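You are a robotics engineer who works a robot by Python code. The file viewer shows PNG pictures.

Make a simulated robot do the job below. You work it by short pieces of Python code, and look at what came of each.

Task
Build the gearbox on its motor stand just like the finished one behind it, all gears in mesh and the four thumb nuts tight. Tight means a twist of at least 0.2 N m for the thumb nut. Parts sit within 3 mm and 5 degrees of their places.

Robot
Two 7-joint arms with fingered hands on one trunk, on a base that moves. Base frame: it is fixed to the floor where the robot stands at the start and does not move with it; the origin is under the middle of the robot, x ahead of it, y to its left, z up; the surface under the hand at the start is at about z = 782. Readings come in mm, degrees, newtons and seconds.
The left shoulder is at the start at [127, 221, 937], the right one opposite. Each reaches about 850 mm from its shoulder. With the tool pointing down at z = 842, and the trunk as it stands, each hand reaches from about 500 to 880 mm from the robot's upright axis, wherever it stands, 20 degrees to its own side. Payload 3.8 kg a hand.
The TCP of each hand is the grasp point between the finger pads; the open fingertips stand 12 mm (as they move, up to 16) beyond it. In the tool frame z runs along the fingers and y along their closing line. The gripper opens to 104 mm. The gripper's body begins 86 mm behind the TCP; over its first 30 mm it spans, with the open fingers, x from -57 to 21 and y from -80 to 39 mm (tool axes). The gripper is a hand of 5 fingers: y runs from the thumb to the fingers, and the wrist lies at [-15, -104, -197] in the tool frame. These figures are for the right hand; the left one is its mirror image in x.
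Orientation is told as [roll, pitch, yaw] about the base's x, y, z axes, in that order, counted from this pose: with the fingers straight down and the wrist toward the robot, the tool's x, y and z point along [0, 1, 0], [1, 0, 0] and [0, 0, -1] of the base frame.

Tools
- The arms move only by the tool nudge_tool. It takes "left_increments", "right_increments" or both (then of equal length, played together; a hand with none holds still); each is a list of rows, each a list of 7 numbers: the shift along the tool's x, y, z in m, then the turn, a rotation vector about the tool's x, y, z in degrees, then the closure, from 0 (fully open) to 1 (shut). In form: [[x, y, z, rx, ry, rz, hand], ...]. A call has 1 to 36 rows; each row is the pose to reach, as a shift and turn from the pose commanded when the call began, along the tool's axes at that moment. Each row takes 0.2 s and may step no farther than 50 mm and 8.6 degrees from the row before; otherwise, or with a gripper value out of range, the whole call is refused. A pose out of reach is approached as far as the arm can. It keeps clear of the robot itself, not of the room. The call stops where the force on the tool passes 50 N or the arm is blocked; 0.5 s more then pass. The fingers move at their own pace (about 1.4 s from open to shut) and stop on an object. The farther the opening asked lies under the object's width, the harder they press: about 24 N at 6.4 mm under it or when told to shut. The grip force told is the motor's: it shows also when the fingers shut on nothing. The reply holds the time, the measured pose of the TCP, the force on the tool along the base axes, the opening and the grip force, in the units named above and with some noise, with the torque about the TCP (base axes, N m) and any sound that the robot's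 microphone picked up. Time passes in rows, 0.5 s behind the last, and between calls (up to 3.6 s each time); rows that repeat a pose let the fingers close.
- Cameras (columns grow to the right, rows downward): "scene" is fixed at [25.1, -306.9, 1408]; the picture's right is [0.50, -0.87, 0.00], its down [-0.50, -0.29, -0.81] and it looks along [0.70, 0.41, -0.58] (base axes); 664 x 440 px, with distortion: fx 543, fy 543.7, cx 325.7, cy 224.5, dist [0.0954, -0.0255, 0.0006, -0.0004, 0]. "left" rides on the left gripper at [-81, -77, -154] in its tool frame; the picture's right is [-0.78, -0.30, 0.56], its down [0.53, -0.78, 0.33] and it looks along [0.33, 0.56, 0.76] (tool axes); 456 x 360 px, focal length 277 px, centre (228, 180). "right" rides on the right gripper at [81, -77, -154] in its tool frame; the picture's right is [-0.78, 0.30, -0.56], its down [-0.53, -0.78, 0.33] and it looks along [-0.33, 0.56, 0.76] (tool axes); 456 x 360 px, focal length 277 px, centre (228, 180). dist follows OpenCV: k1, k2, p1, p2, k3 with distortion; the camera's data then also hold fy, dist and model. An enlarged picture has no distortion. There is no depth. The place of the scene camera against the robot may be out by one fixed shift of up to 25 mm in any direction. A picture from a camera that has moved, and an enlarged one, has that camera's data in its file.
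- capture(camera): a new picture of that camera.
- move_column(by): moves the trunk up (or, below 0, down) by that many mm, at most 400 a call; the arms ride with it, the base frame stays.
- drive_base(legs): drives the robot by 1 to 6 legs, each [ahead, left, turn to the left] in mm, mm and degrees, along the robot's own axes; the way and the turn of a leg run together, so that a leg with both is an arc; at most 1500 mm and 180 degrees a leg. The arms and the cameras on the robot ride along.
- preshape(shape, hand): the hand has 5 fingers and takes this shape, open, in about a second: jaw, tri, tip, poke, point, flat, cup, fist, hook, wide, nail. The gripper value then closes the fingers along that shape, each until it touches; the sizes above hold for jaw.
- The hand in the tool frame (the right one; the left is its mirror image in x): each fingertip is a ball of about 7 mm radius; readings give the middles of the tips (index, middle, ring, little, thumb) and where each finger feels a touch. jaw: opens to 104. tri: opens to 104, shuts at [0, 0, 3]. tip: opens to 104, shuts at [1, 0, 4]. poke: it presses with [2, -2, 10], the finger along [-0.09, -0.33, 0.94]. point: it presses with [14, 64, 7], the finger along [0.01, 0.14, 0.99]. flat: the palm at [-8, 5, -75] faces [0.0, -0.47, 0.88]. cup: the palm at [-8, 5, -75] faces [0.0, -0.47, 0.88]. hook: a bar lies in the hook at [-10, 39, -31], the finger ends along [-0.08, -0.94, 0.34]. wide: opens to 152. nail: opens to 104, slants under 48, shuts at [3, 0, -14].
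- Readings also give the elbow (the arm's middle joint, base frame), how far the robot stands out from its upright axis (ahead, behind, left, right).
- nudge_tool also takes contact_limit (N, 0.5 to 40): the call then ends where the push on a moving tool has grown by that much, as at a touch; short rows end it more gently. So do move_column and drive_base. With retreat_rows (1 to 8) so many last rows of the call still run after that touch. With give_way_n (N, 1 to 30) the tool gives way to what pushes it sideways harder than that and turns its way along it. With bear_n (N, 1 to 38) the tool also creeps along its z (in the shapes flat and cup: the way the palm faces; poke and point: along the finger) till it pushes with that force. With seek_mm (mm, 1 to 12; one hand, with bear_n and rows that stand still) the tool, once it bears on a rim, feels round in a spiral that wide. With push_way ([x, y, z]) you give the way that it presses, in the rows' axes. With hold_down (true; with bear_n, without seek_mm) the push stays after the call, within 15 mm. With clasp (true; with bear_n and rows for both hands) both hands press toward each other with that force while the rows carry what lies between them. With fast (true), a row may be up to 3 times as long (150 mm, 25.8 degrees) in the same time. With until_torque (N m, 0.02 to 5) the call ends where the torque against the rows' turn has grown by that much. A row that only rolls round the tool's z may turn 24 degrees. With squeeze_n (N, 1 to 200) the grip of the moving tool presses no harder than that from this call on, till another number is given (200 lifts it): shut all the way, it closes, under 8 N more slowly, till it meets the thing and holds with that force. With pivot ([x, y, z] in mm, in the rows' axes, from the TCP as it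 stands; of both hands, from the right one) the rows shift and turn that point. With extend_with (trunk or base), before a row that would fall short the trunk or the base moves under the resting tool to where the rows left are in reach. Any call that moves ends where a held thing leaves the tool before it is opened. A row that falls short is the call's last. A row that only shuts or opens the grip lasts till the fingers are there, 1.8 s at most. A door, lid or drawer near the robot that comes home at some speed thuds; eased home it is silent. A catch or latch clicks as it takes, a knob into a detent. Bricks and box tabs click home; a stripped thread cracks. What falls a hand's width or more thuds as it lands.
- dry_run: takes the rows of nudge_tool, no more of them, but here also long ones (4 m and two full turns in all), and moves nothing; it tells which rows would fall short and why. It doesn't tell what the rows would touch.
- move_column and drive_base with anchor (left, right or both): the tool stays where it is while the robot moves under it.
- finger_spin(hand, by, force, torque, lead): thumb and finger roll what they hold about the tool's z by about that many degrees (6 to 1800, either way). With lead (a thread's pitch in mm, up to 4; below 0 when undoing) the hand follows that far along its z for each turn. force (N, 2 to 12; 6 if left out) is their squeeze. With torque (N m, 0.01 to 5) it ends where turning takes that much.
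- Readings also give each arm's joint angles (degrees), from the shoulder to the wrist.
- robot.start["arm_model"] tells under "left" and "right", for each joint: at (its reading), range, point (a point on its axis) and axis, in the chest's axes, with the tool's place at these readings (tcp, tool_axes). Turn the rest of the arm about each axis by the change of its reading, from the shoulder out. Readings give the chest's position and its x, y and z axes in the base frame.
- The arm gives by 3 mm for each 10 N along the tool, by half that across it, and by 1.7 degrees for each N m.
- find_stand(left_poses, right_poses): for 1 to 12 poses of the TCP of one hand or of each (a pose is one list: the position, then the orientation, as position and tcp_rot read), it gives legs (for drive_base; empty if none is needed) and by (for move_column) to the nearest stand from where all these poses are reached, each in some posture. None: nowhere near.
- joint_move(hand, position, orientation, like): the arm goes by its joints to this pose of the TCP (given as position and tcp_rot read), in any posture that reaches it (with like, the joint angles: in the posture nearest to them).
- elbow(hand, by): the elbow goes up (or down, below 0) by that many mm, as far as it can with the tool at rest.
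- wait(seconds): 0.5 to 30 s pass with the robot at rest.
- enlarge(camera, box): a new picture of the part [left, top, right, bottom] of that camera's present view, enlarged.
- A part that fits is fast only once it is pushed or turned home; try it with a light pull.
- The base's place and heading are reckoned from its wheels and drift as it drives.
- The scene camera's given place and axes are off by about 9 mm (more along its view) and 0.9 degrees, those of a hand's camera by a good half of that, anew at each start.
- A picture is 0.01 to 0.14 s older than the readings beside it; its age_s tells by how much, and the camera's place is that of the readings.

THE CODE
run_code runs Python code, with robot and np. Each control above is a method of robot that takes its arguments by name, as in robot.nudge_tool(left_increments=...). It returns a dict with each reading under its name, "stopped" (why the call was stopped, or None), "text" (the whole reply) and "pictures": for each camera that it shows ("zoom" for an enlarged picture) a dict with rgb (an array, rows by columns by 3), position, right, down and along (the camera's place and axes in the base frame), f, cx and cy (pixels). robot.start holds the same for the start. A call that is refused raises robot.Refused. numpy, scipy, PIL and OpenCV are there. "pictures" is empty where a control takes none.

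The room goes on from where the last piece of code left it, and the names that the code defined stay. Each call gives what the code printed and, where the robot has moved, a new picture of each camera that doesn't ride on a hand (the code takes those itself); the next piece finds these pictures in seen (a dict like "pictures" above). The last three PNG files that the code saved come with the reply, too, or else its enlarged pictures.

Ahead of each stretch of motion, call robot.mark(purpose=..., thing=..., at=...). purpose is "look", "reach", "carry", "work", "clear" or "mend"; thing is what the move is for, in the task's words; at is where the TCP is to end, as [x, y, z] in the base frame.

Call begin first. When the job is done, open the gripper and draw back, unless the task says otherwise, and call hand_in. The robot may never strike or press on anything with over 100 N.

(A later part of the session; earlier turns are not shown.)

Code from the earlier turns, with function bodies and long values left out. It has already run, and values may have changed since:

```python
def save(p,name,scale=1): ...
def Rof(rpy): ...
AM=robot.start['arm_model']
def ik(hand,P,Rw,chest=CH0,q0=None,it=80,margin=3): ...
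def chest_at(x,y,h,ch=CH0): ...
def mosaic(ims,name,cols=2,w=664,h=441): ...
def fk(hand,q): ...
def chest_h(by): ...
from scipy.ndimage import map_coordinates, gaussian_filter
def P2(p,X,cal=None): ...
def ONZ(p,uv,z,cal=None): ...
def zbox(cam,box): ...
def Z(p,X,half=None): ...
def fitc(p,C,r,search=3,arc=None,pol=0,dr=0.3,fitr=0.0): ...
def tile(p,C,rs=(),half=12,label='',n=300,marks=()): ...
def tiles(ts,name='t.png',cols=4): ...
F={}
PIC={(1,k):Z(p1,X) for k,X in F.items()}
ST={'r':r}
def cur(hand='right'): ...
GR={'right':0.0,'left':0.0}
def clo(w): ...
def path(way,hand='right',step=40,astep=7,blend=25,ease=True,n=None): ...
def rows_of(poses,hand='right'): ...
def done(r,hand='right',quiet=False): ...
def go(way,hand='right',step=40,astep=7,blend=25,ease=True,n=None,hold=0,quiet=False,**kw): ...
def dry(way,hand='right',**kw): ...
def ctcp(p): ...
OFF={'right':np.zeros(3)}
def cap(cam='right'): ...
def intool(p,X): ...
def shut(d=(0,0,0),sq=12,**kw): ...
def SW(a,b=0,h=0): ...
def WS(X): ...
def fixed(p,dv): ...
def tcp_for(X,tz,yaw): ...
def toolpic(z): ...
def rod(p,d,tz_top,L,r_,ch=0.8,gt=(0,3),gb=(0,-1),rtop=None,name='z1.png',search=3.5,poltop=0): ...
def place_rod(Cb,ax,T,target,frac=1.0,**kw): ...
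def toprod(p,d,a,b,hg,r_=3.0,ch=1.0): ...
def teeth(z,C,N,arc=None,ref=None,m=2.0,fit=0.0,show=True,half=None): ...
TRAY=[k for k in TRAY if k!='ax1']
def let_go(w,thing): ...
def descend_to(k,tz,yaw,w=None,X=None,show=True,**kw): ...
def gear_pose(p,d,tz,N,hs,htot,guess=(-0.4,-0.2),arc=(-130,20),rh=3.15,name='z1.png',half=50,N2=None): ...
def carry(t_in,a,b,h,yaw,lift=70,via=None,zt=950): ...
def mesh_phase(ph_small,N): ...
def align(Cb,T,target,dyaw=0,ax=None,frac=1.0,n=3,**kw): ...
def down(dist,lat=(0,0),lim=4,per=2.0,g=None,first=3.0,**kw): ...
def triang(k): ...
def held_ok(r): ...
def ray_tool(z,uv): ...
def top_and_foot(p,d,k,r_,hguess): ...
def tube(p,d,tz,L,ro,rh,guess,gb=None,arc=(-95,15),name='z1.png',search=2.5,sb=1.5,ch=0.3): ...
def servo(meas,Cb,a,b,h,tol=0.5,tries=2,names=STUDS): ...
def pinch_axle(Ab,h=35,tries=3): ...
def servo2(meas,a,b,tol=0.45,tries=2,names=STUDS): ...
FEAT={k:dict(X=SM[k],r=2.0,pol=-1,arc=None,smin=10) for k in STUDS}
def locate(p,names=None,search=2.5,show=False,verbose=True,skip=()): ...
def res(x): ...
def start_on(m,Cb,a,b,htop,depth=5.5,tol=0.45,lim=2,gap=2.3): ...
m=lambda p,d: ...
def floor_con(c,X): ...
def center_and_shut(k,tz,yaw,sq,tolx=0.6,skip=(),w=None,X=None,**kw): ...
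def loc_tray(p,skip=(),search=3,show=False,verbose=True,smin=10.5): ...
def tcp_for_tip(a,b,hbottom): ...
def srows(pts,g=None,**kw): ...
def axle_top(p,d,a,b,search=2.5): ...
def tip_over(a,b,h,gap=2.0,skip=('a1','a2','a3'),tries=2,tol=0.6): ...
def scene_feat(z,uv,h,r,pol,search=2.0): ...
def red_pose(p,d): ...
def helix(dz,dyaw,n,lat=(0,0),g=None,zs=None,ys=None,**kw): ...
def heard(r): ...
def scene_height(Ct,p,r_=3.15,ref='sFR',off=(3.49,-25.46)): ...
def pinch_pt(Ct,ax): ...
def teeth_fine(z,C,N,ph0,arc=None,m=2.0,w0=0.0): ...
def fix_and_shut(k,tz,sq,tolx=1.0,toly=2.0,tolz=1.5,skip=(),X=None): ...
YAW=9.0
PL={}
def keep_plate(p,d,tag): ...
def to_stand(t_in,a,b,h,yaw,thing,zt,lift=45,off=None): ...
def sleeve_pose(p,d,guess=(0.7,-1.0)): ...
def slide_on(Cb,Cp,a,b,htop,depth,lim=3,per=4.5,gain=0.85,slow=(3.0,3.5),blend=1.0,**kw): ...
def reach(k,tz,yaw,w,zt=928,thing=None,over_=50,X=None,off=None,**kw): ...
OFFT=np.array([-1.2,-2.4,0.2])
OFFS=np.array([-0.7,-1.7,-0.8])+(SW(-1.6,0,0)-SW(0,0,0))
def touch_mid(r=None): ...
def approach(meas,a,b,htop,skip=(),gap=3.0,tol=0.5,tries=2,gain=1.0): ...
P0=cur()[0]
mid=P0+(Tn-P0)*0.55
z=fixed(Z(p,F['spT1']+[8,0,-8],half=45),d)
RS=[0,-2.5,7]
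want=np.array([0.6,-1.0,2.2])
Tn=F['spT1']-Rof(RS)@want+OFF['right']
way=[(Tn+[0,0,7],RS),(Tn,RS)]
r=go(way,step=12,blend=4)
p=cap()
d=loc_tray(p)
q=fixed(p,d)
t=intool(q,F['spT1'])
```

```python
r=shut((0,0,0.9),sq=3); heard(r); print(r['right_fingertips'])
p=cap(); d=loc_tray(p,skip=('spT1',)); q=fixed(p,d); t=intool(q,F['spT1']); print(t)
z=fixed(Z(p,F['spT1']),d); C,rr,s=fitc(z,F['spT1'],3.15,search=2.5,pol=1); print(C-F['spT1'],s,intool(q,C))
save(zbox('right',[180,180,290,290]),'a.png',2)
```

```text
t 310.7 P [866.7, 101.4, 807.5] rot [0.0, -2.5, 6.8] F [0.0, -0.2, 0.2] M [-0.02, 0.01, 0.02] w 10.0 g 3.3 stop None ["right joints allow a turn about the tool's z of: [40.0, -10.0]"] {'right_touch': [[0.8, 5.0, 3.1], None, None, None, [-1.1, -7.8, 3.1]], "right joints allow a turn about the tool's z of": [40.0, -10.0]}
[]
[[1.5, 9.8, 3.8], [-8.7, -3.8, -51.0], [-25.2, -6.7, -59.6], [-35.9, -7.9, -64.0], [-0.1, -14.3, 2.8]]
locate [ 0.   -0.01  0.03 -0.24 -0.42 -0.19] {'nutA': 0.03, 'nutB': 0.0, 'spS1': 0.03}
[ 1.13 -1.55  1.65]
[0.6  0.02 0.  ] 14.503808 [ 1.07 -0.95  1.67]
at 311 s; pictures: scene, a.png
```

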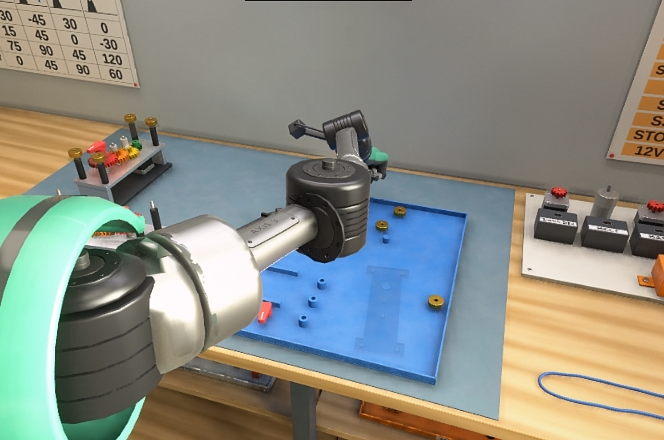

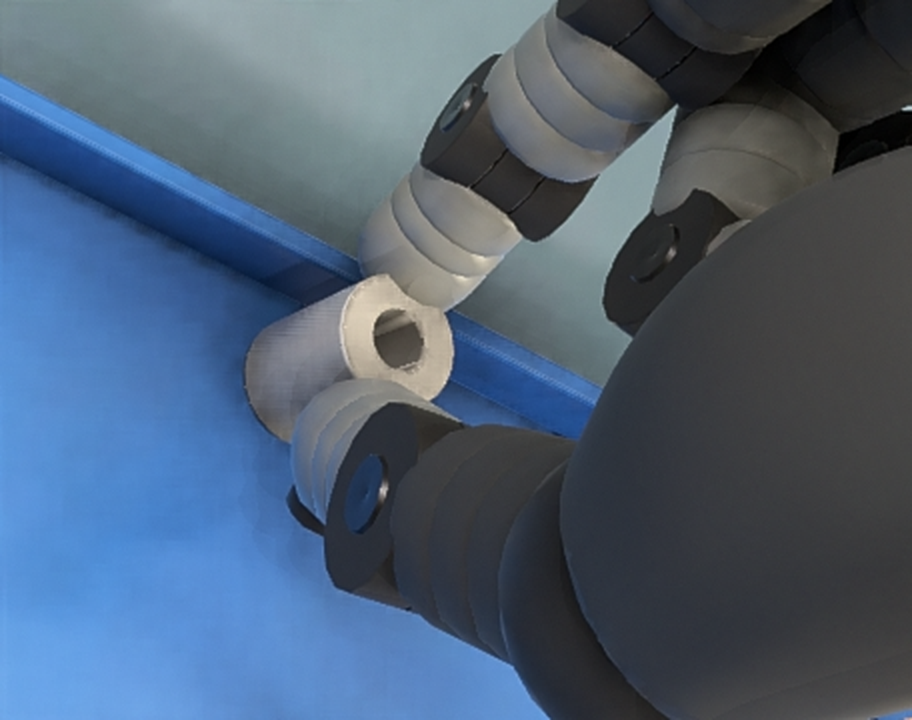

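```python
TZ=1.67; TRAY.remove('spT1')
def to_stand(t_in,a,b,h,rot,thing,zt,lift=45,off=None,first=(0,0),**kw):
    """carry the held point t_in (tool) to the stand point (a,b,h), passing at TCP height zt"""
    off=OFFS if off is None else off; rot=[0,0,rot] if np.isscalar(rot) else rot
    P0=cur()[0]; Tn=SW(a,b,h)-Rof(rot)@np.array(t_in)+off
    robot.mark(purpose="carry",thing=thing,at=Tn.tolist())
    mid=P0+(Tn-P0)*0.45; mid[2]=zt
    way=[(P0+[first[0],first[1],lift],None),(mid,rot),([Tn[0],Tn[1],max(zt,Tn[2]+14)],rot),(Tn,rot)]
    return go(way,blend=30,**kw)
def spacer_pose(p,d,L,guess=None):
    guess=touch_mid()[:2] if guess is None else guess
    q=fixed(p,d); T,Rt=ctcp(q); X=T+Rt@np.array([guess[0],guess[1],TZ]); z=fixed(Z(p,X),d)
    Ct,_,s=fitc(z,X,3.2,search=2.5,pol=1)
    Xb=Ct-[0,0,L-0.3]; zb=fixed(Z(p,Xb),d); Cb,_,s2=fitc(zb,Xb,6.95,search=1.8,arc=(-95,15))
    ax=(Ct-Cb)/np.linalg.norm(Ct-Cb)
    tiles([tile(z,Ct,[3.2,7],half=10,label='top %.0f'%s),tile(zb,Cb,[6.95],half=10,label='bottom %.0f'%s2)],'z1.png')
    print('tool top',Rt.T@(Ct-T),'bottom',Rt.T@(Cb-T),'| stand top',WS(Ct),'bottom',WS(Cb),'lean',np.degrees((WS(Ct)-WS(Cb))[:2]/L))
    return Ct,Cb-0.3*ax,ax,T
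tin=np.array([1.07,-0.95,TZ])+Rof(RS).T@np.array([0,0,-19.6])
r=to_stand(tin,20.83,0,45.4+12,RS,"tall spacer",zt=950,off=np.array([-0.5,-2.6,-1.0]),first=(-6,-1)); heard(r)
if held_ok(r):
    p=cap(); d=locate(p,show=True); Ct,Cb,ax,T=spacer_pose(p,d,19.6)
    save(zbox('right',[150,170,290,300]),'a.png',1.5)
```

```text
t 314.5 P [480.8, 415.4, 923.1] rot [0.3, -2.3, 7.2] F [-0.2, 0.2, -0.7] M [0.0, -0.02, -0.02] w 8.9 g 3.1 stop None ["right joints allow a turn about the tool's z of: [90.0, -70.0]"] {'right_touch': [[0.9, 5.0, 3.7], None, None, None, [-0.7, -9.1, 3.3]], "right joints allow a turn about the tool's z of": [90.0, -70.0]}
[]
locate [-0.   -0.04  0.09  0.37  0.05  0.22] {'sFL': 0.03, 'sNL': 0.02, 'sNR': 0.01}
tool top [ 1.35 -1.18  1.71] bottom [ 1.81 -2.02 20.99] | stand top [21.61 -0.56 77.36] bottom [22.16 -0.6  58.06] lean [-1.6   0.11]
at 315 s; pictures: scene, loc.png, z1.png, a.png
```

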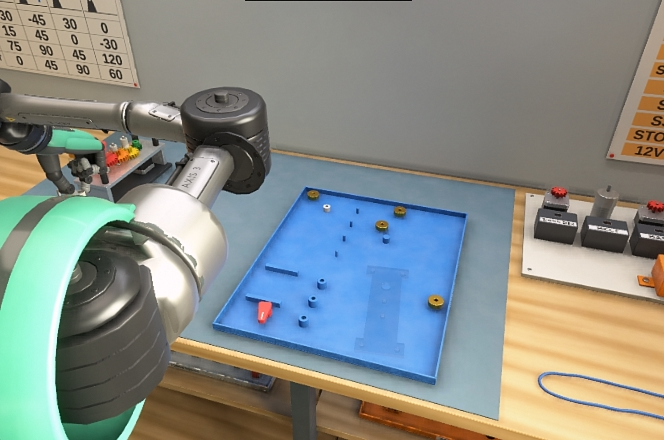

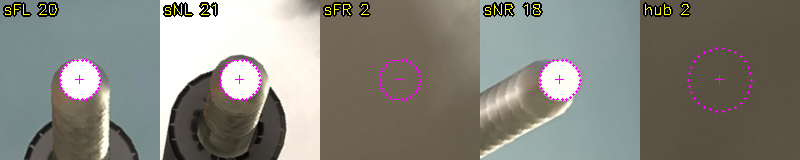

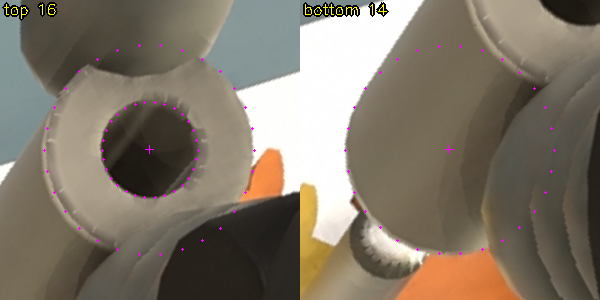

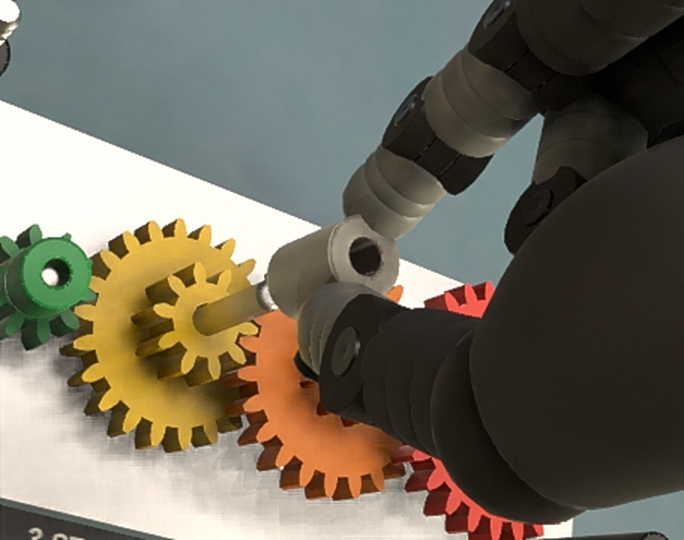

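```python
p,d,(Ct,Cb,ax,T),e=approach(lambda p,d:spacer_pose(p,d,19.6),20.88,0,45.4,gap=3.5,tol=0.4)
s=cap('scene'); zs_=Z(s,SW(20.83,0,55),half=22); save(zs_,'a.png',1.5)
```

```text
locate [ 0.01 -0.03  0.08  0.36  0.06  0.23] {'sFL': 0.02, 'sNL': 0.02, 'sNR': 0.01}
tool top [ 1.35 -1.18  1.71] bottom [ 1.81 -2.03 20.99] | stand top [21.61 -0.54 77.36] bottom [22.16 -0.58 58.06] lean [-1.6   0.11]
t 315.6 P [483.4, 414.0, 915.0] rot [0.3, -2.4, 7.3] F [-0.2, 0.9, -0.2] M [0.02, 0.03, 0.03] w 8.9 g 2.7 stop None ["right joints allow a turn about the tool's z of: [90.0, -70.0]"] {'right_touch': [[1.2, 5.0, 3.8], None, None, None, [0.0, -8.4, 3.8]], "right joints allow a turn about the tool's z of": [90.0, -70.0]}
locate [-0.01  0.02  0.05  0.91 -1.2  -0.11] {'sFL': 0.01, 'sNL': 0.01, 'sNR': 0.01}
tool top [ 1.39 -1.19  1.69] bottom [ 1.74 -1.68 20.99] | stand top [19.59  0.24 68.42] bottom [19.98  0.55 49.12] lean [-1.15 -0.91]
left [ 0.89 -0.55] gap 3.4
at 316 s; pictures: scene, z1.png, a.png
```

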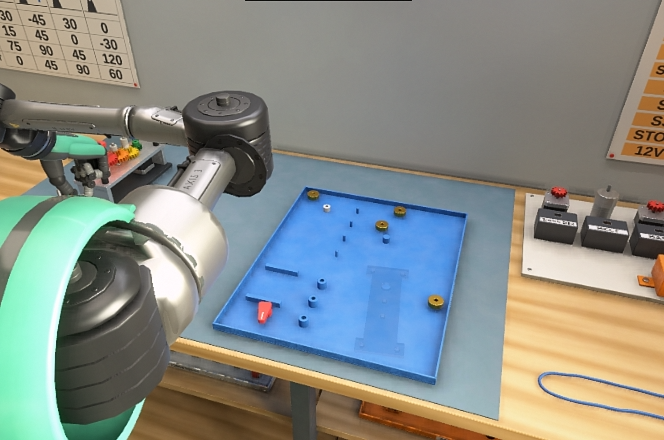

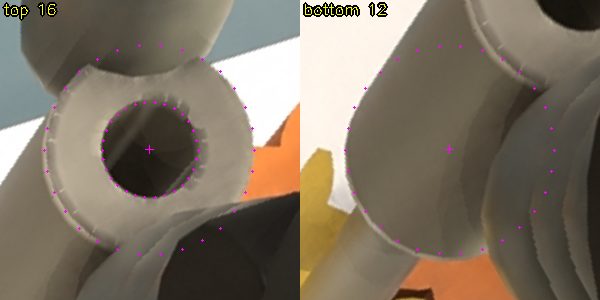

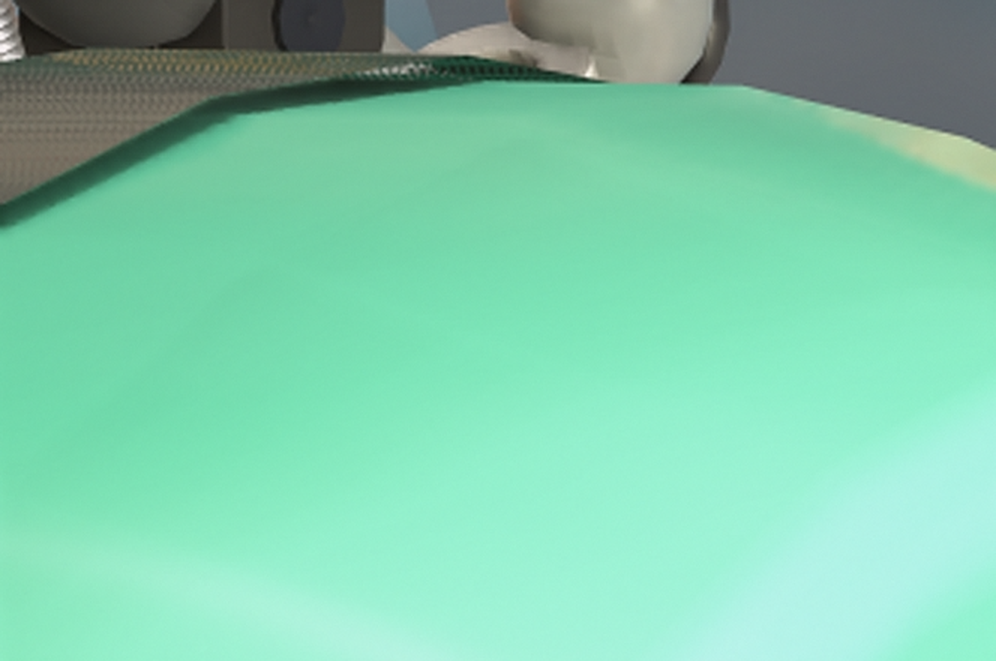

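```python
r=srows([(0.55,-0.3,-0.3),(0.55,-0.3,-2.2)])
p=cap(); d=locate(p); Ct,Cb,ax,T=spacer_pose(p,d,19.6); e=np.array([20.88,0])-WS(Cb)[:2]; print(e)
if np.linalg.norm(e)<0.6:
    r=helix(WS(Cb)[2]-40.2,0,5,contact_limit=1.5); heard(r)
    p=cap(); d=locate(p); Ct,Cb,ax,T=spacer_pose(p,d,19.6)
```

```text
t 316.2 P [482.6, 413.6, 913.8] rot [0.3, -2.4, 7.3] F [0.1, -0.5, -0.4] M [0.02, 0.0, -0.02] w 8.9 g 3.4 stop None ["right joints allow a turn about the tool's z of: [90.0, -70.0]"] {'right_touch': [[1.5, 5.5, 4.4], None, None, None, [-0.1, -7.6, 3.8]], "right joints allow a turn about the tool's z of": [90.0, -70.0]}
locate [-0.01 -0.01  0.15  0.47 -1.35 -0.48] {'sFL': 0.02, 'sNL': 0.01, 'sNR': 0.01}
tool top [ 1.38 -1.23  1.67] bottom [ 1.7  -1.72 20.96] | stand top [20.51 -0.24 66.8 ] bottom [20.86  0.07 47.5 ] lean [-1.04 -0.88]
[ 0.01 -0.07]
t 317.5 P [482.4, 414.5, 904.6] rot [0.3, -2.3, 7.3] F [0.0, 0.7, 0.2] M [0.01, -0.03, -0.02] w 8.9 g 3.0 stop None ["right joints allow a turn about the tool's z of: [90.0, -70.0]"] {'right_touch': [[0.7, 4.9, 3.8], None, None, None, [0.3, -8.3, 2.6]], "right joints allow a turn about the tool's z of": [90.0, -70.0]}
[]
locate [-0.02  0.01  0.01  0.27 -0.8  -1.01] {'sFL': 0.02, 'sNL': 0.01, 'sNR': 0.01}
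tool top [ 1.38 -1.22  1.69] bottom [ 1.87 -1.52 21.  ] | stand top [20.73  0.09 59.27] bottom [21.19  0.6  39.97] lean [-1.37 -1.5 ]
at 318 s; pictures: scene, z1.png
```

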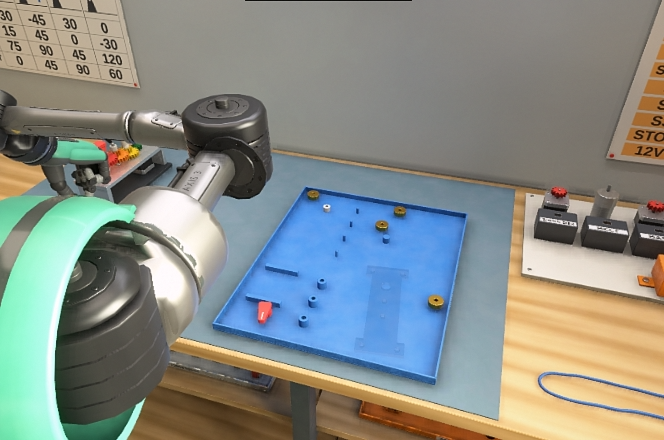

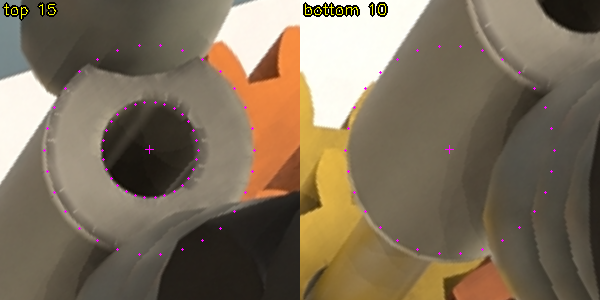

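```python
r=let_go(24,"tall spacer"); heard(r)
p=cap(); d=locate(p); save(zbox('right',[150,170,290,300]),'a.png',1.5)
X=SW(20.83,0,38.6); z=fixed(Z(p,X),d); C,rr,s=fitc(z,X,6.8,search=2); print('spacer top',WS(C),s); axle_top(p,d,20.83,0)
if 'pop' not in r['text']:
    r=reach('spS1',5,YAW,24,thing="short spacer",off=np.array([-0.9,-2.0,-0.5]),zt=930); heard(r)
    p=cap(); d=loc_tray(p); t=intool(fixed(p,d),F['spS1']); print(t,OFF)
    save(zbox('right',[180,180,290,290]),'b.png',1.5)
```

```text
t 319.0 P [482.4, 414.4, 904.8] rot [0.4, -2.5, 7.3] F [0.4, 0.2, -1.6] M [0.03, 0.02, 0.02] w 23.2 g 0.0 stop None ["right joints allow a turn about the tool's z of: [90.0, -70.0]"] {'right_mean force': [-0.1, -0.07, -0.03], "right joints allow a turn about the tool's z of": [90.0, -70.0]}
['right_mean force: [-0.1, -0.07, -0.03]']
locate [-0.01  0.02  0.    0.22 -0.7  -0.91] {'sFL': 0.0, 'sNL': 0.01, 'sNR': 0.0}
spacer top [20.38  0.4  38.6 ] 8.766686
axle top [20.02 -0.9  44.4 ] cap [20.63 -0.95 45.4 ] 6.0
t 322.4 P [807.3, 136.1, 803.0] rot [-0.2, 0.0, 8.9] F [0.4, 0.2, 0.2] M [-0.04, 0.0, -0.02] w 23.3 g 0.0 stop None ["right joints allow a turn about the tool's z of: [60.0, -20.0]"] {"right joints allow a turn about the tool's z of": [60.0, -20.0]}
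reached - aimed [-1.73 -4.89  2.24]
[]
locate [ 0.01  0.   -0.08  0.25  0.03  0.93] {'nutA': 0.09, 'nutC': 0.01, 'spS1': 0.08}
[3.35 1.35 6.96] {'right': array([-1.19, -3.82, -0.24])}
at 322 s; pictures: scene, a.png, b.png
```

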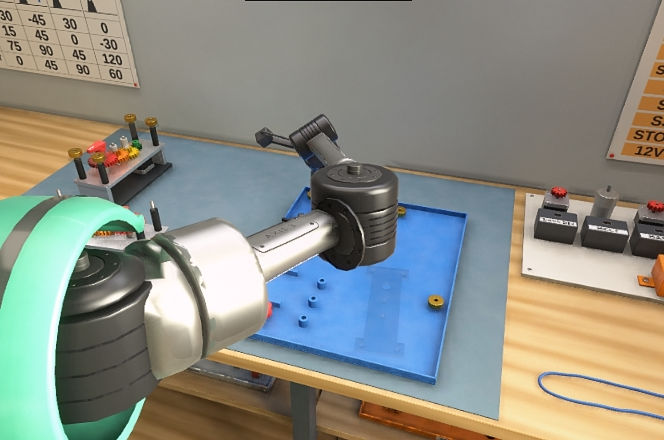

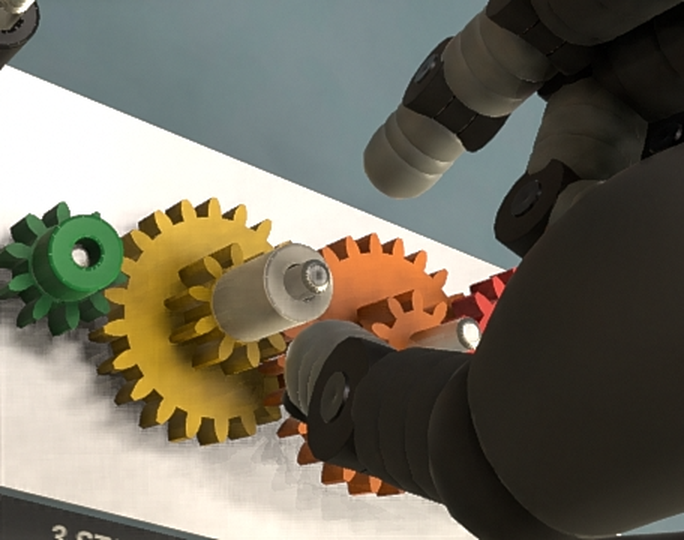

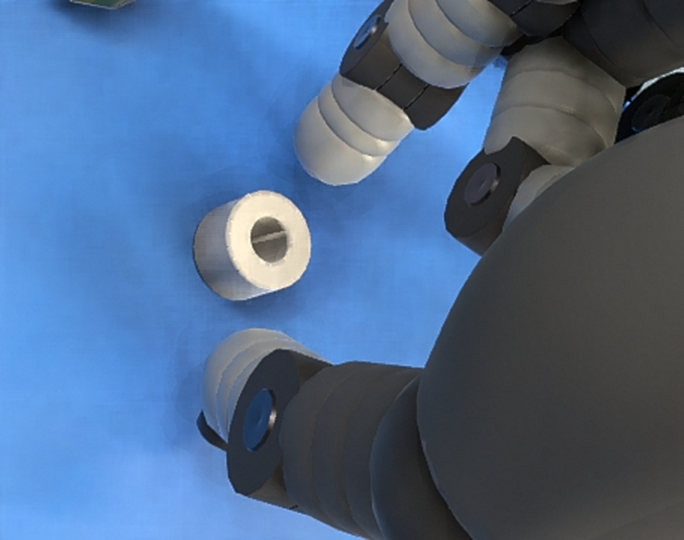

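```python
def trows(pts,g=None,**kw):
    g=GR['right'] if g is None else g
    rows=[list(map(float,np.r_[np.array(x[:3])/1000,0,0,0,g if len(x)<4 else x[3]])) for x in pts]
    r=robot.nudge_tool(right_increments=rows,**kw); GR['right']=rows[-1][6]; return done(r)
e=t-np.array([0.6,-0.8,1.6]); r=trows([(0.85*e[0],0.9*e[1],0.3*e[2]),(0.85*e[0],0.9*e[1],e[2])])
p=cap(); d=loc_tray(p); t=intool(fixed(p,d),F['spS1']); print(t)
if abs(t[0]-0.6)<1.2 and abs(t[1]+0.8)<2 and t[2]<2.2:
    r=shut(sq=3); p=cap(); d=loc_tray(p,skip=('spS1',)); q=fixed(p,d)
    z=fixed(Z(p,F['spS1']),d); C,rr,s=fitc(z,F['spS1'],3.15,search=2.5,pol=1); t=intool(q,C); print(C-F['spS1'],s,t)
save(zbox('right',[180,180,290,290]),'b.png',1.5)
```

```text
t 323.1 P [809.4, 141.2, 798.2] rot [-0.2, -0.1, 8.8] F [0.0, 0.6, 0.9] M [-0.01, -0.01, -0.01] w 23.4 g 0.1 stop None ["right joints allow a turn about the tool's z of: [60.0, -20.0]"] {'right_touch': [[2.9, 21.0, 13.4], None, None, None, None], "right joints allow a turn about the tool's z of": [60.0, -20.0]}
locate [-0.03  0.02 -0.01  0.64  0.59  0.03] {'nutA': 0.1, 'nutC': 0.03, 'spS1': 0.14}
[-0.24 -0.97  1.76]
t 324.2 P [809.1, 141.1, 798.0] rot [-0.3, -0.1, 8.7] F [-0.1, -0.4, 1.4] M [0.03, -0.01, -0.03] w 9.7 g 3.3 stop None ["right joints allow a turn about the tool's z of: [60.0, -20.0]"] {'right_mean force': [0.45, -0.34, 1.39], 'right_touch': [[1.3, 5.6, 5.1], None, None, None, [0.8, -8.3, 4.4]], "right joints allow a turn about the tool's z of": [60.0, -20.0]}
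locate [-0.02  0.02 -0.03  0.49  0.65 -0.08] {'nutA': 0.01, 'nutC': 0.01}
[-0.81 -0.15  0.  ] 13.076207 [-0.31 -1.36  1.57]
at 324 s; pictures: scene, b.png
```

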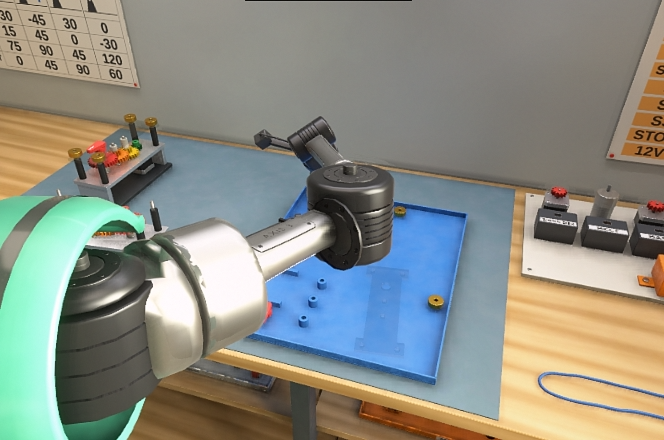

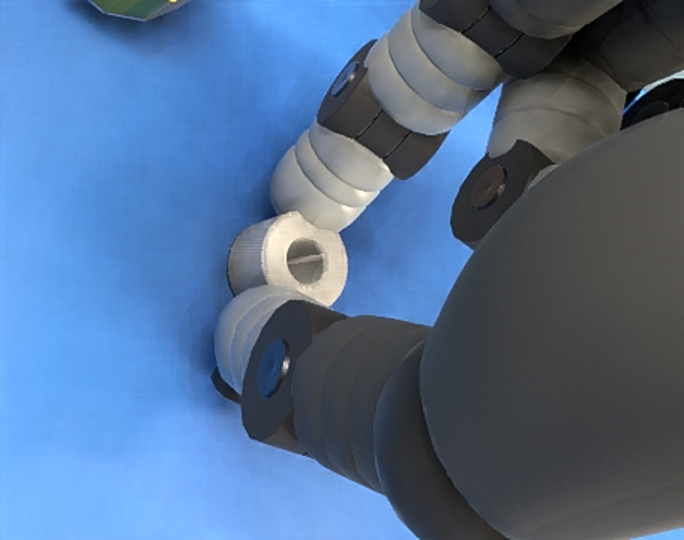

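```python
TZ=1.8; TRAY.remove('spS1')
r=to_stand((-0.2,-1.3,TZ+9.6),-13.17,0,45.4+11,YAW,"short spacer",zt=945,off=np.array([-0.3,-3.4,-1.2]),squeeze_n=2); heard(r)
if held_ok(r):
    p=cap(); d=locate(p,show=True); Ct,Cb,ax,T=spacer_pose(p,d,9.6)
    save(zbox('right',[150,170,290,300]),'a.png',1.5)
```

```text
t 327.7 P [491.9, 382.7, 912.3] rot [-0.1, 0.2, 9.2] F [0.1, 0.4, 0.8] M [0.01, 0.0, -0.01] w 9.3 g 2.0 stop None ["right joints allow a turn about the tool's z of: [120.0, -70.0]"] {'right_touch': [[-0.3, 4.8, 4.1], None, None, None, [-0.2, -8.3, 2.8]], "right joints allow a turn about the tool's z of": [120.0, -70.0]}
[]
locate [ 0.04  0.   -0.02  0.85 -0.37 -0.51] {'sFL': 0.02, 'sNL': 0.02, 'sNR': 0.01}
tool top [-0.44 -1.    1.79] bottom [-0.02 -1.03 11.09] | stand top [-14.38  -0.8   66.09] bottom [-13.96  -0.83  56.79] lean [-2.51  0.21]
at 328 s; pictures: scene, loc.png, z1.png, a.png
```

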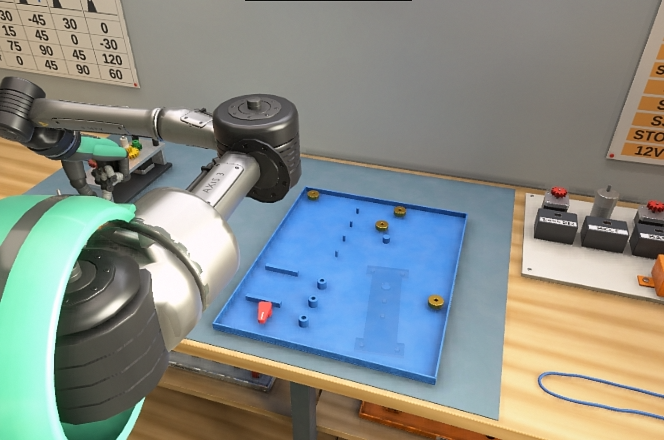

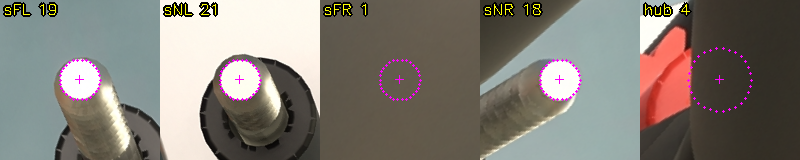

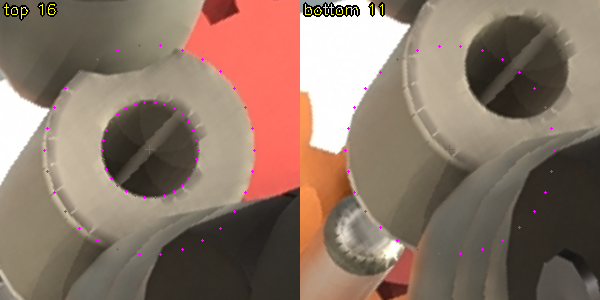

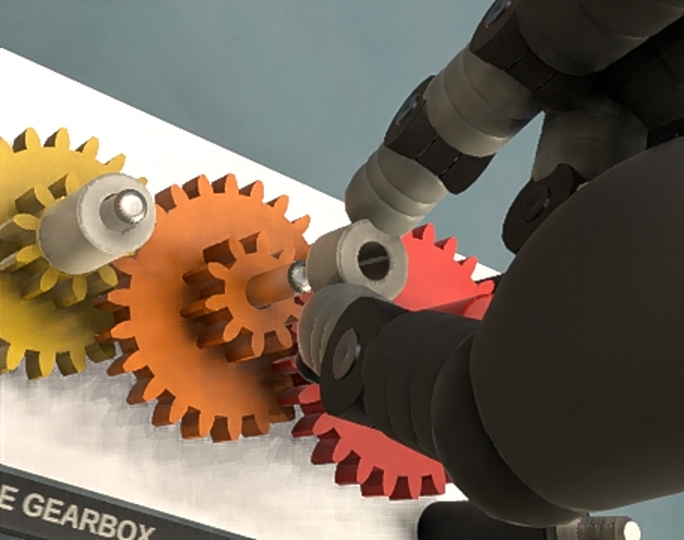

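```python
def short_pose(p,d):
    Ct,Cb,ax,T=spacer_pose(p,d,9.6); Cb=Cb.copy(); Cb[:2]=0.65*Ct[:2]+0.35*Cb[:2]; return Ct,Cb,ax,T
p,d,(Ct,Cb,ax,T),e=approach(short_pose,-13.12,0,45.4,gap=4.5,tol=0.35,tries=1,gain=0.85)
if np.linalg.norm(e)>0.4:
    c=e*np.maximum(0.5,1-0.35/np.maximum(abs(e),1e-3)); r=srows([(c[0],c[1],-0.4),(c[0],c[1],-(WS(Cb)[2]-45.4-1.5))])
    p=cap(); d=locate(p); Ct,Cb,ax,T=short_pose(p,d); e=np.array([-13.12,0])-WS(Cb)[:2]; print(e)
if np.linalg.norm(e)<0.5:
    r=helix(WS(Cb)[2]-42.0,0,4,contact_limit=1.3); heard(r)
    p=cap(); d=locate(p); Ct,Cb,ax,T=short_pose(p,d)
```

```text
locate [ 0.04  0.   -0.02  0.85 -0.37 -0.51] {'sFL': 0.02, 'sNL': 0.02, 'sNR': 0.01}
tool top [-0.44 -1.    1.79] bottom [-0.02 -1.03 11.09] | stand top [-14.38  -0.8   66.09] bottom [-13.96  -0.83  56.79] lean [-2.51  0.21]
t 328.7 P [494.1, 383.9, 907.2] rot [0.0, 0.2, 9.3] F [-0.5, -0.4, -0.5] M [0.01, -0.01, -0.01] w 9.3 g 1.7 stop None ["right joints allow a turn about the tool's z of: [110.0, -70.0]"] {'right_touch': [[-0.1, 5.3, 4.0], None, None, None, [0.5, -7.8, 2.4]], "right joints allow a turn about the tool's z of": [110.0, -70.0]}
locate [ 0.02 -0.03  0.04  0.48  1.46 -0.41] {'sFL': 0.03, 'sNL': 0.03, 'sNR': 0.01}
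tool top [-0.45 -1.    1.8 ] bottom [ 0.07 -1.39 11.1 ] | stand top [-13.73   1.49  60.06] bottom [-13.16   1.11  50.76] lean [-3.4   2.25]
left [ 0.41 -1.35] gap 5.1
t 329.6 P [492.4, 384.4, 902.6] rot [0.0, 0.2, 9.3] F [-0.5, 0.0, -0.3] M [0.05, 0.02, 0.02] w 9.3 g 2.0 stop None ["right joints allow a turn about the tool's z of: [120.0, -70.0]"] {'right_touch': [[-0.4, 5.2, 3.5], None, None, None, [1.2, -7.9, 2.8]], "right joints allow a turn about the tool's z of": [120.0, -70.0]}
locate [ 0.01 -0.01  0.02  0.72  0.7  -0.06] {'sFL': 0.02, 'sNL': 0.02, 'sNR': 0.01}
tool top [-0.44 -1.01  1.8 ] bottom [ 0.11 -1.34 11.1 ] | stand top [-13.57   0.21  55.91] bottom [-12.98  -0.11  46.61] lean [-3.55  1.95]
[ 0.24 -0.09]
t 330.7 P [492.8, 385.3, 898.0] rot [0.0, 0.3, 9.3] F [-1.1, 0.4, -0.3] M [0.0, 0.01, -0.01] w 9.4 g 2.0 stop None ["right joints allow a turn about the tool's z of: [120.0, -70.0]"] {'right_touch': [[-0.1, 4.7, 3.2], None, None, None, [0.8, -8.5, 3.4]], "right joints allow a turn about the tool's z of": [120.0, -70.0]}
[]
locate [-0.01  0.03  0.    1.05 -0.16 -0.58] {'sFL': 0.01, 'sNL': 0.01, 'sNR': 0.0}
tool top [-0.46 -1.04  1.79] bottom [-0.05 -1.53 11.1 ] | stand top [-13.15   0.74  51.34] bottom [-12.68   0.24  42.04] lean [-2.82  2.99]
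at 331 s; pictures: scene, z1.png
```

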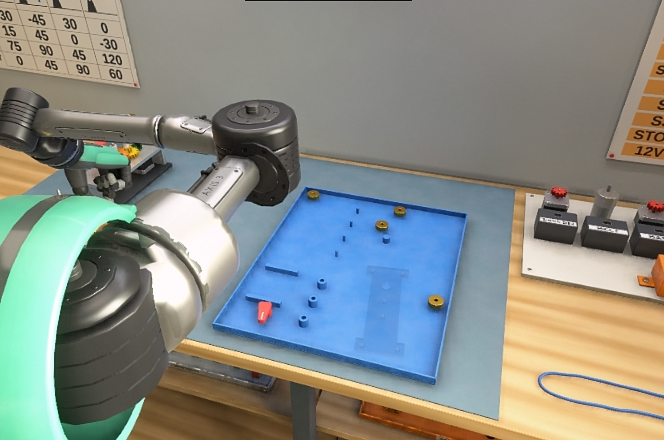

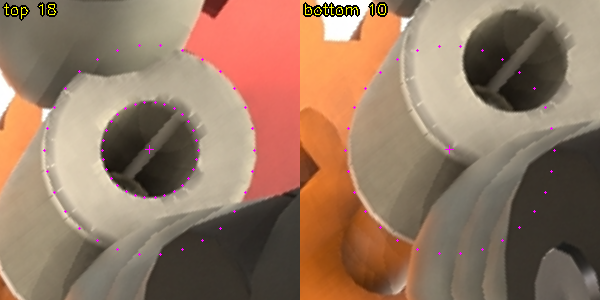

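```python
r=let_go(24,"short spacer"); heard(r)
p=cap(); d=locate(p); save(zbox('right',[140,170,290,300]),'a.png',1.5)
for a in (20.83,-13.17):
    X=SW(a,0,38.6); z=fixed(Z(p,X),d); C,rr,s=fitc(z,X,6.8,search=2); print('spacer top',WS(C),s); axle_top(p,d,a,0)
s=cap('scene'); zs_=zbox('scene',[335,255,445,365]); save(zs_,'b.png',1.6); PIC['plate_scene']=zs_
mosaic([z_['rgb'] for z_ in PL['sl4']],'c.png',3,456,360)
```

```text
t 332.2 P [492.9, 385.4, 898.1] rot [0.0, 0.2, 9.3] F [0.5, 0.5, 0.8] M [0.0, -0.01, 0.01] w 20.8 g 0.1 stop None ["right joints allow a turn about the tool's z of: [120.0, -70.0]"] {'right_mean force': [-0.25, 0.03, -0.02], "right joints allow a turn about the tool's z of": [120.0, -70.0]}
['right_mean force: [-0.25, 0.03, -0.02]']
locate [ 0.    0.02  0.    1.04 -0.14 -0.55] {'sFL': 0.01, 'sNL': 0.01, 'sNR': 0.0}
spacer top [20.55  0.37 38.6 ] 9.648595
axle top [20.84  0.   44.4 ] cap [21.27 -0.06 45.4 ] 9.2
spacer top [-13.8    0.53  38.6 ] 8.932591
axle top [-14.19  -2.33  44.4 ] cap [-14.88  -2.39  45.4 ] 5.6
at 332 s; pictures: scene, a.png, b.png, c.png
```

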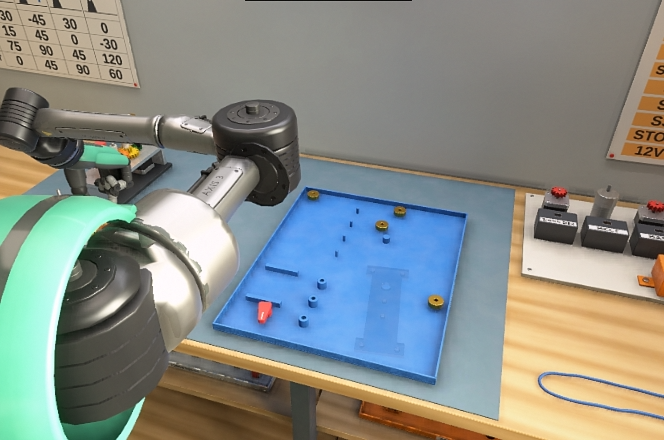

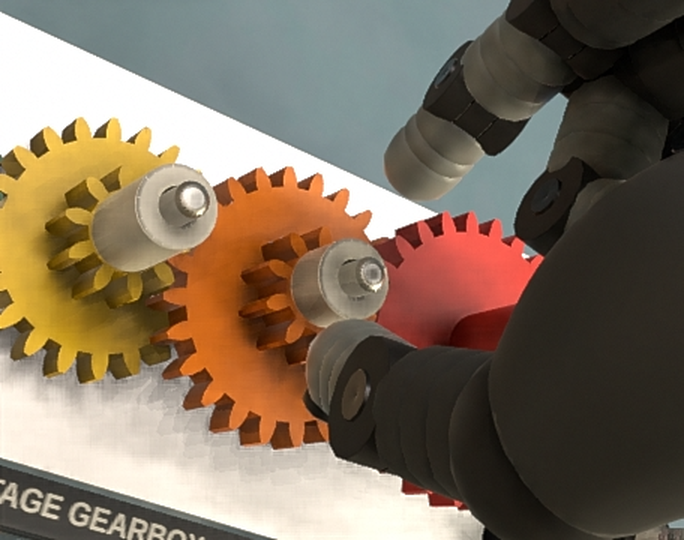

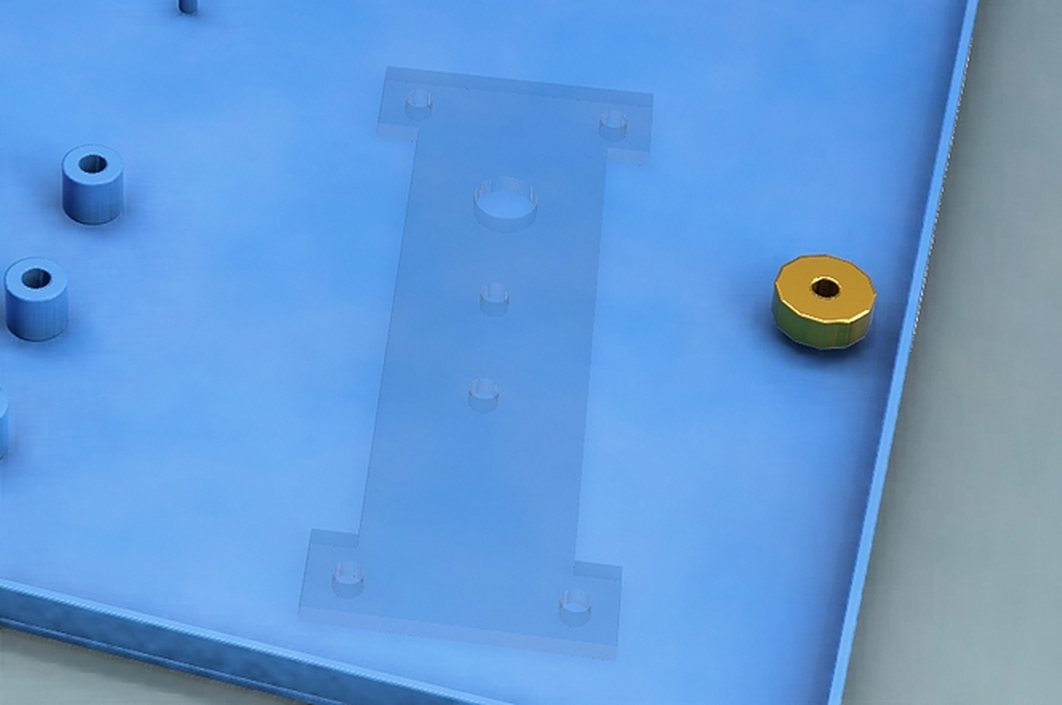

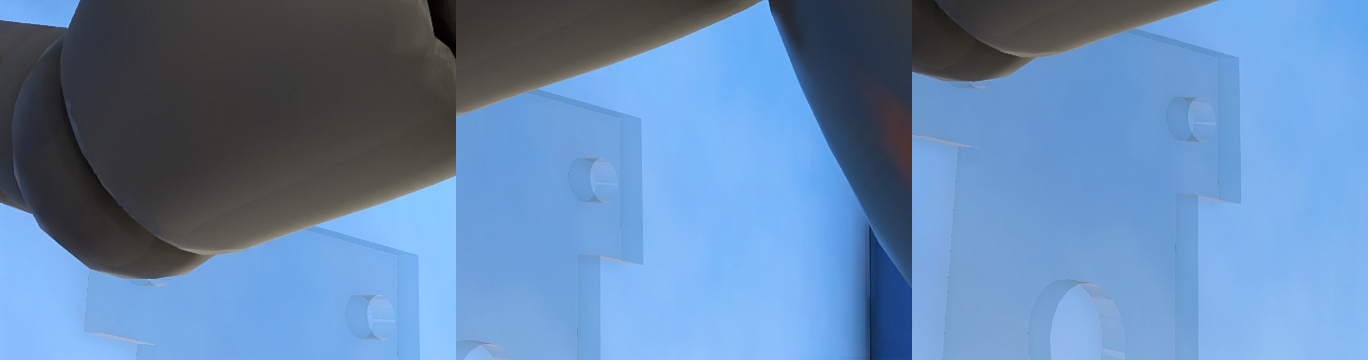

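```python
zs_=PIC['plate_scene']
e=np.array([826,288])/1.6-P2(zs_,F['nutD']); print('scene offset px',e)
pts={'FL':(419,98),'FR':(613,121),'NL':(347,571),'NR':(575,599),'big':(506,197),'m':(495,292),'n':(484,387)}
W_={k:ONZ(zs_,np.array(v)/1.6-e,791.5) for k,v in pts.items()}
for k,v in W_.items(): print(k,v)
c=(W_['FL']+W_['FR']+W_['NL']+W_['NR'])/4; u=(W_['FL']+W_['FR']-W_['NL']-W_['NR'])/2; print('centre',c,'len',np.linalg.norm(u),'dir',np.degrees(np.arctan2(u[1],u[0])),'w',np.linalg.norm(W_['FL']-W_['FR']))
z=PL['sl4'][2]
def stretch(im,lo=1,hi=99):
    g=im.astype(float); g=g-gaussian_filter(g,(25,25,0)); s=np.percentile(abs(g),97); return np.clip(128+g/s*90,0,255).astype(np.uint8)
for k in ('FR','big'):
    print(k,P2(z,W_[k]))
tiles([stretch(tile(z,W_['FR'],half=16,n=500)),stretch(tile(z,W_['big'],half=16,n=500))],'a.png')
save(z,'b.png',2)
```

```text
scene offset px [ -1.09 -25.52]
FL [679.41 -22.68 791.5 ]
FR [696.73 -71.17 791.5 ]
NL [523.38 -80.38 791.5 ]
NR [ 541.83 -128.88  791.5 ]
big [655.74 -59.07 791.5 ]
m [622.7  -71.33 791.5 ]
n [591.66 -82.85 791.5 ]
centre [610.34 -75.78 791.5 ] len 165.8301302004822 dir 20.36513277462549 w 51.489665850631745
FR [290.04 137.65]
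big [177.39 351.32]
at 332 s; pictures: a.png, b.png
```

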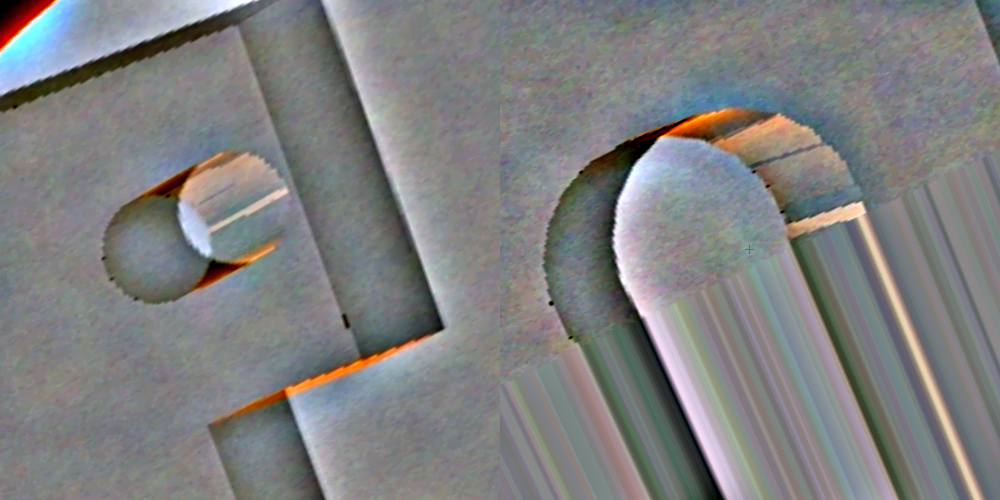

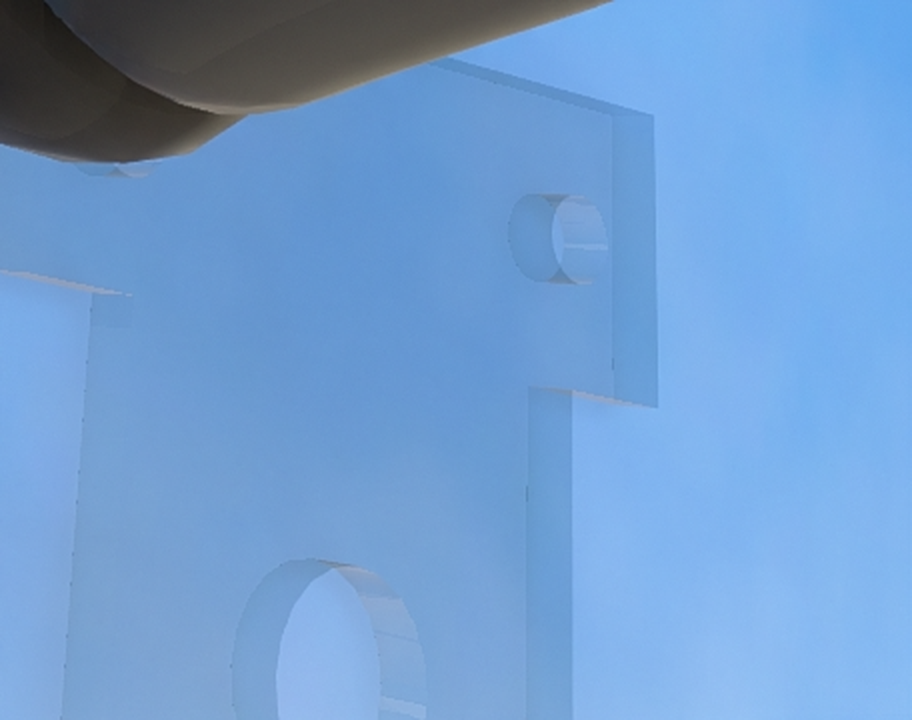

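```python
PC=np.array([610.8,-75.3,791.5]); PY=110.3
P0=cur()[0]; Tg=PC+[0,0,6.3]+np.array([-1,-3,0])
mid=P0+(Tg-P0)*0.45; mid[2]=930
way=[([P0[0],P0[1],934],None),(mid,45),(Tg+[0,0,70],PY,clo(66)),(Tg+[0,0,20],PY,clo(66)),(Tg,PY)]
rows=rows_of(path(way,blend=18),'right'); print(len(rows))
print(robot.dry_run(right_increments=rows)['text'])
print([ (j['range'],j['at']) for j in robot.start['arm_model']['right']['joints']] if 'joints' in robot.start['arm_model']['right'] else robot.start['arm_model']['right'].keys())
```

```text
20
right hand would fall short: row 10, 11, 12, 13, 14, 15, 16, 17, 18, 19, 20 (row 10: joint 7 at its end (1 is at the shoulder); short by 15.0 mm and 4.0 degrees; another posture of the arm reaches the last pose; with extend_with the robot looks for a place from which the rows are in reach)
right fingertips at the last pose, as now bent (base frame): [[602.0, -62.0, 792.0], [618.0, -81.0, 845.0], [634.0, -78.0, 852.0], [645.0, -75.0, 859.0], [615.0, -99.0, 794.0]]
dict_keys(['at', 'range', 'point', 'axis', 'slides', 'tcp', 'tool_axes'])
at 332 s; pictures: scene
```

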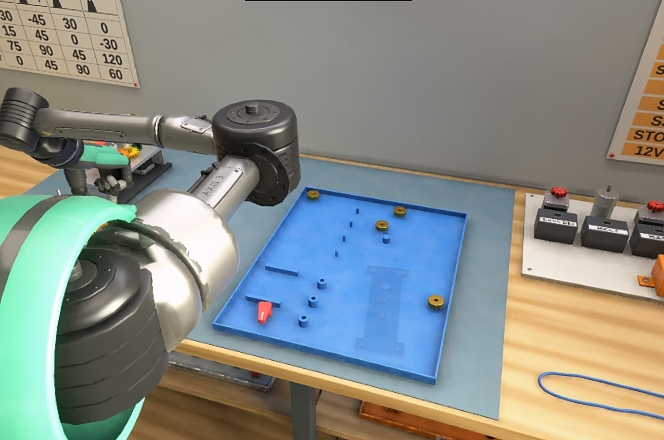

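```python
print(AM['right']['range'], ST['r']['right_joint angles'])
r=ST['r']; CHN=(np.array(r['chest position']),np.array(r['chest axes']).T)
qn=np.array(r['right_joint angles']); print(CHN[1]@fk('right',qn)[0]+CHN[0], r['right_position'])
rng=np.random.default_rng(0); rg=np.array(AM['right']['range'])
def chest_now(by,x=16.9,y=137.6,h=27.9): return chest_at(x,y,h,chest_h(190+by))
print(chest_now(0)[0],chest_now(0)[1][:,0],CHN[0],CHN[1][:,0])
def sols(P,rot,ch,n=40,margin=4):
    out=[]
    for i in range(n):
        q,e=ik('right',P,Rof(rot),ch,qn if i==0 else rng.uniform(rg[:,0],rg[:,1]),it=70,margin=margin)
        if e<1:
            el=ch[1]@fk('right',q)[2][3]+ch[0]; m=np.min(np.minimum(q-rg[:,0],rg[:,1]-q))
            if not any(np.abs(q-o[0]).max()<15 for o in out): out.append((q,el,m))
    return out
for by in (0,60,120):
    print('by',by)
    for q,el,m in sols(Tg,[0,0,PY],chest_now(by)): print('  ',np.round(q),'elbow',np.round(el),'margin %.0f'%m)
```

```text
[[-66.0, 170.0], [-23.0, 147.0], [-147.0, 147.0], [2.0, 144.0], [-164.0, 164.0], [-115.0, 115.0], [-172.0, 172.0]] [100.7, 21.7, -92.2, 101.0, -126.8, 92.9, -82.6]
[492.23 385.44 898.02] [492.9, 385.4, 898.1]
[  28.52  143.75 1166.11] [ 0.88  0.46 -0.13] [  35.2  149.7 1116. ] [ 0.87  0.46 -0.18]
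by 0
   [ -56.  139.  -18.   71. -148.  -66. -146.] elbow [ 440. -111. 1233.] margin 8
   [ 114.   24.  143.   71. -118.  -78. -159.] elbow [ 456.  -31. 1212.] margin 4
   [ 106.   16.  132.   71. -103.  -88. -162.] elbow [ 457.    7. 1183.] margin 10
   [-62. 108.  30.  71. -27.  65.  65.] elbow [ 389. -225. 1174.] margin 4
   [  23.   39.   20.   71. -114.  111.   81.] elbow [ 333. -161.  956.] margin 4
   [ 22.  66. -15.  71. 105. -86. -97.] elbow [ 342. -239. 1047.] margin 29
   [ 58.  78. -71.  71. -52.  74.  77.] elbow [ 362. -247. 1113.] margin 41
   [ 114.   74. -143.   71.  -30.   66.   67.] elbow [ 385. -230. 1166.] margin 4
   [ 82.   4. 101.  71. 114. 111.  20.] elbow [ 435.   54. 1080.] margin 4
   [114.  24. 143.  71.  62.  79.  22.] elbow [ 456.  -31. 1212.] margin 4
   [ -57.  111.   21.   72.  160.  -63. -118.] elbow [ 395. -216. 1186.] margin 4
by 60
   [ 71.  10. 106.  54. 118. 102.  27.] elbow [ 411.    6. 1118.] margin 13
   [ 60.   9.  87.  54. 140. 109.  34.] elbow [ 392.    1. 1078.] margin 6
   [  85.   62. -131.   54.  160.  -65. -122.] elbow [ 394. -193. 1188.] margin 4
   [  74.   65. -111.   54.  -32.   68.   63.] elbow [ 384. -205. 1171.] margin 36
   [  27.   33.   19.   54.   54. -105. -110.] elbow [ 334. -134. 1022.] margin 10
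   [ 87.  19. 134.  54.  84.  87.  24.] elbow [ 432.  -22. 1181.] margin 13
   [  25.   41.    5.   54. -110.   98.   73.] elbow [ 333. -165. 1037.] margin 17
   [  25.   48.   -8.   54.   83.  -93. -105.] elbow [ 337. -185. 1055.] margin 22
   [  90.   60. -141.   54.  -12.   64.   55.] elbow [ 401. -184. 1197.] margin 6
   [ 27.  53. -18.  54. -88.  88.  75.] elbow [ 340. -198. 1071.] margin 27
   [  28.   55.  -23.   54.   96.  -86. -105.] elbow [ 343. -202. 1079.] margin 29
by 120
at 332 s; pictures: none, as the robot has not moved
```

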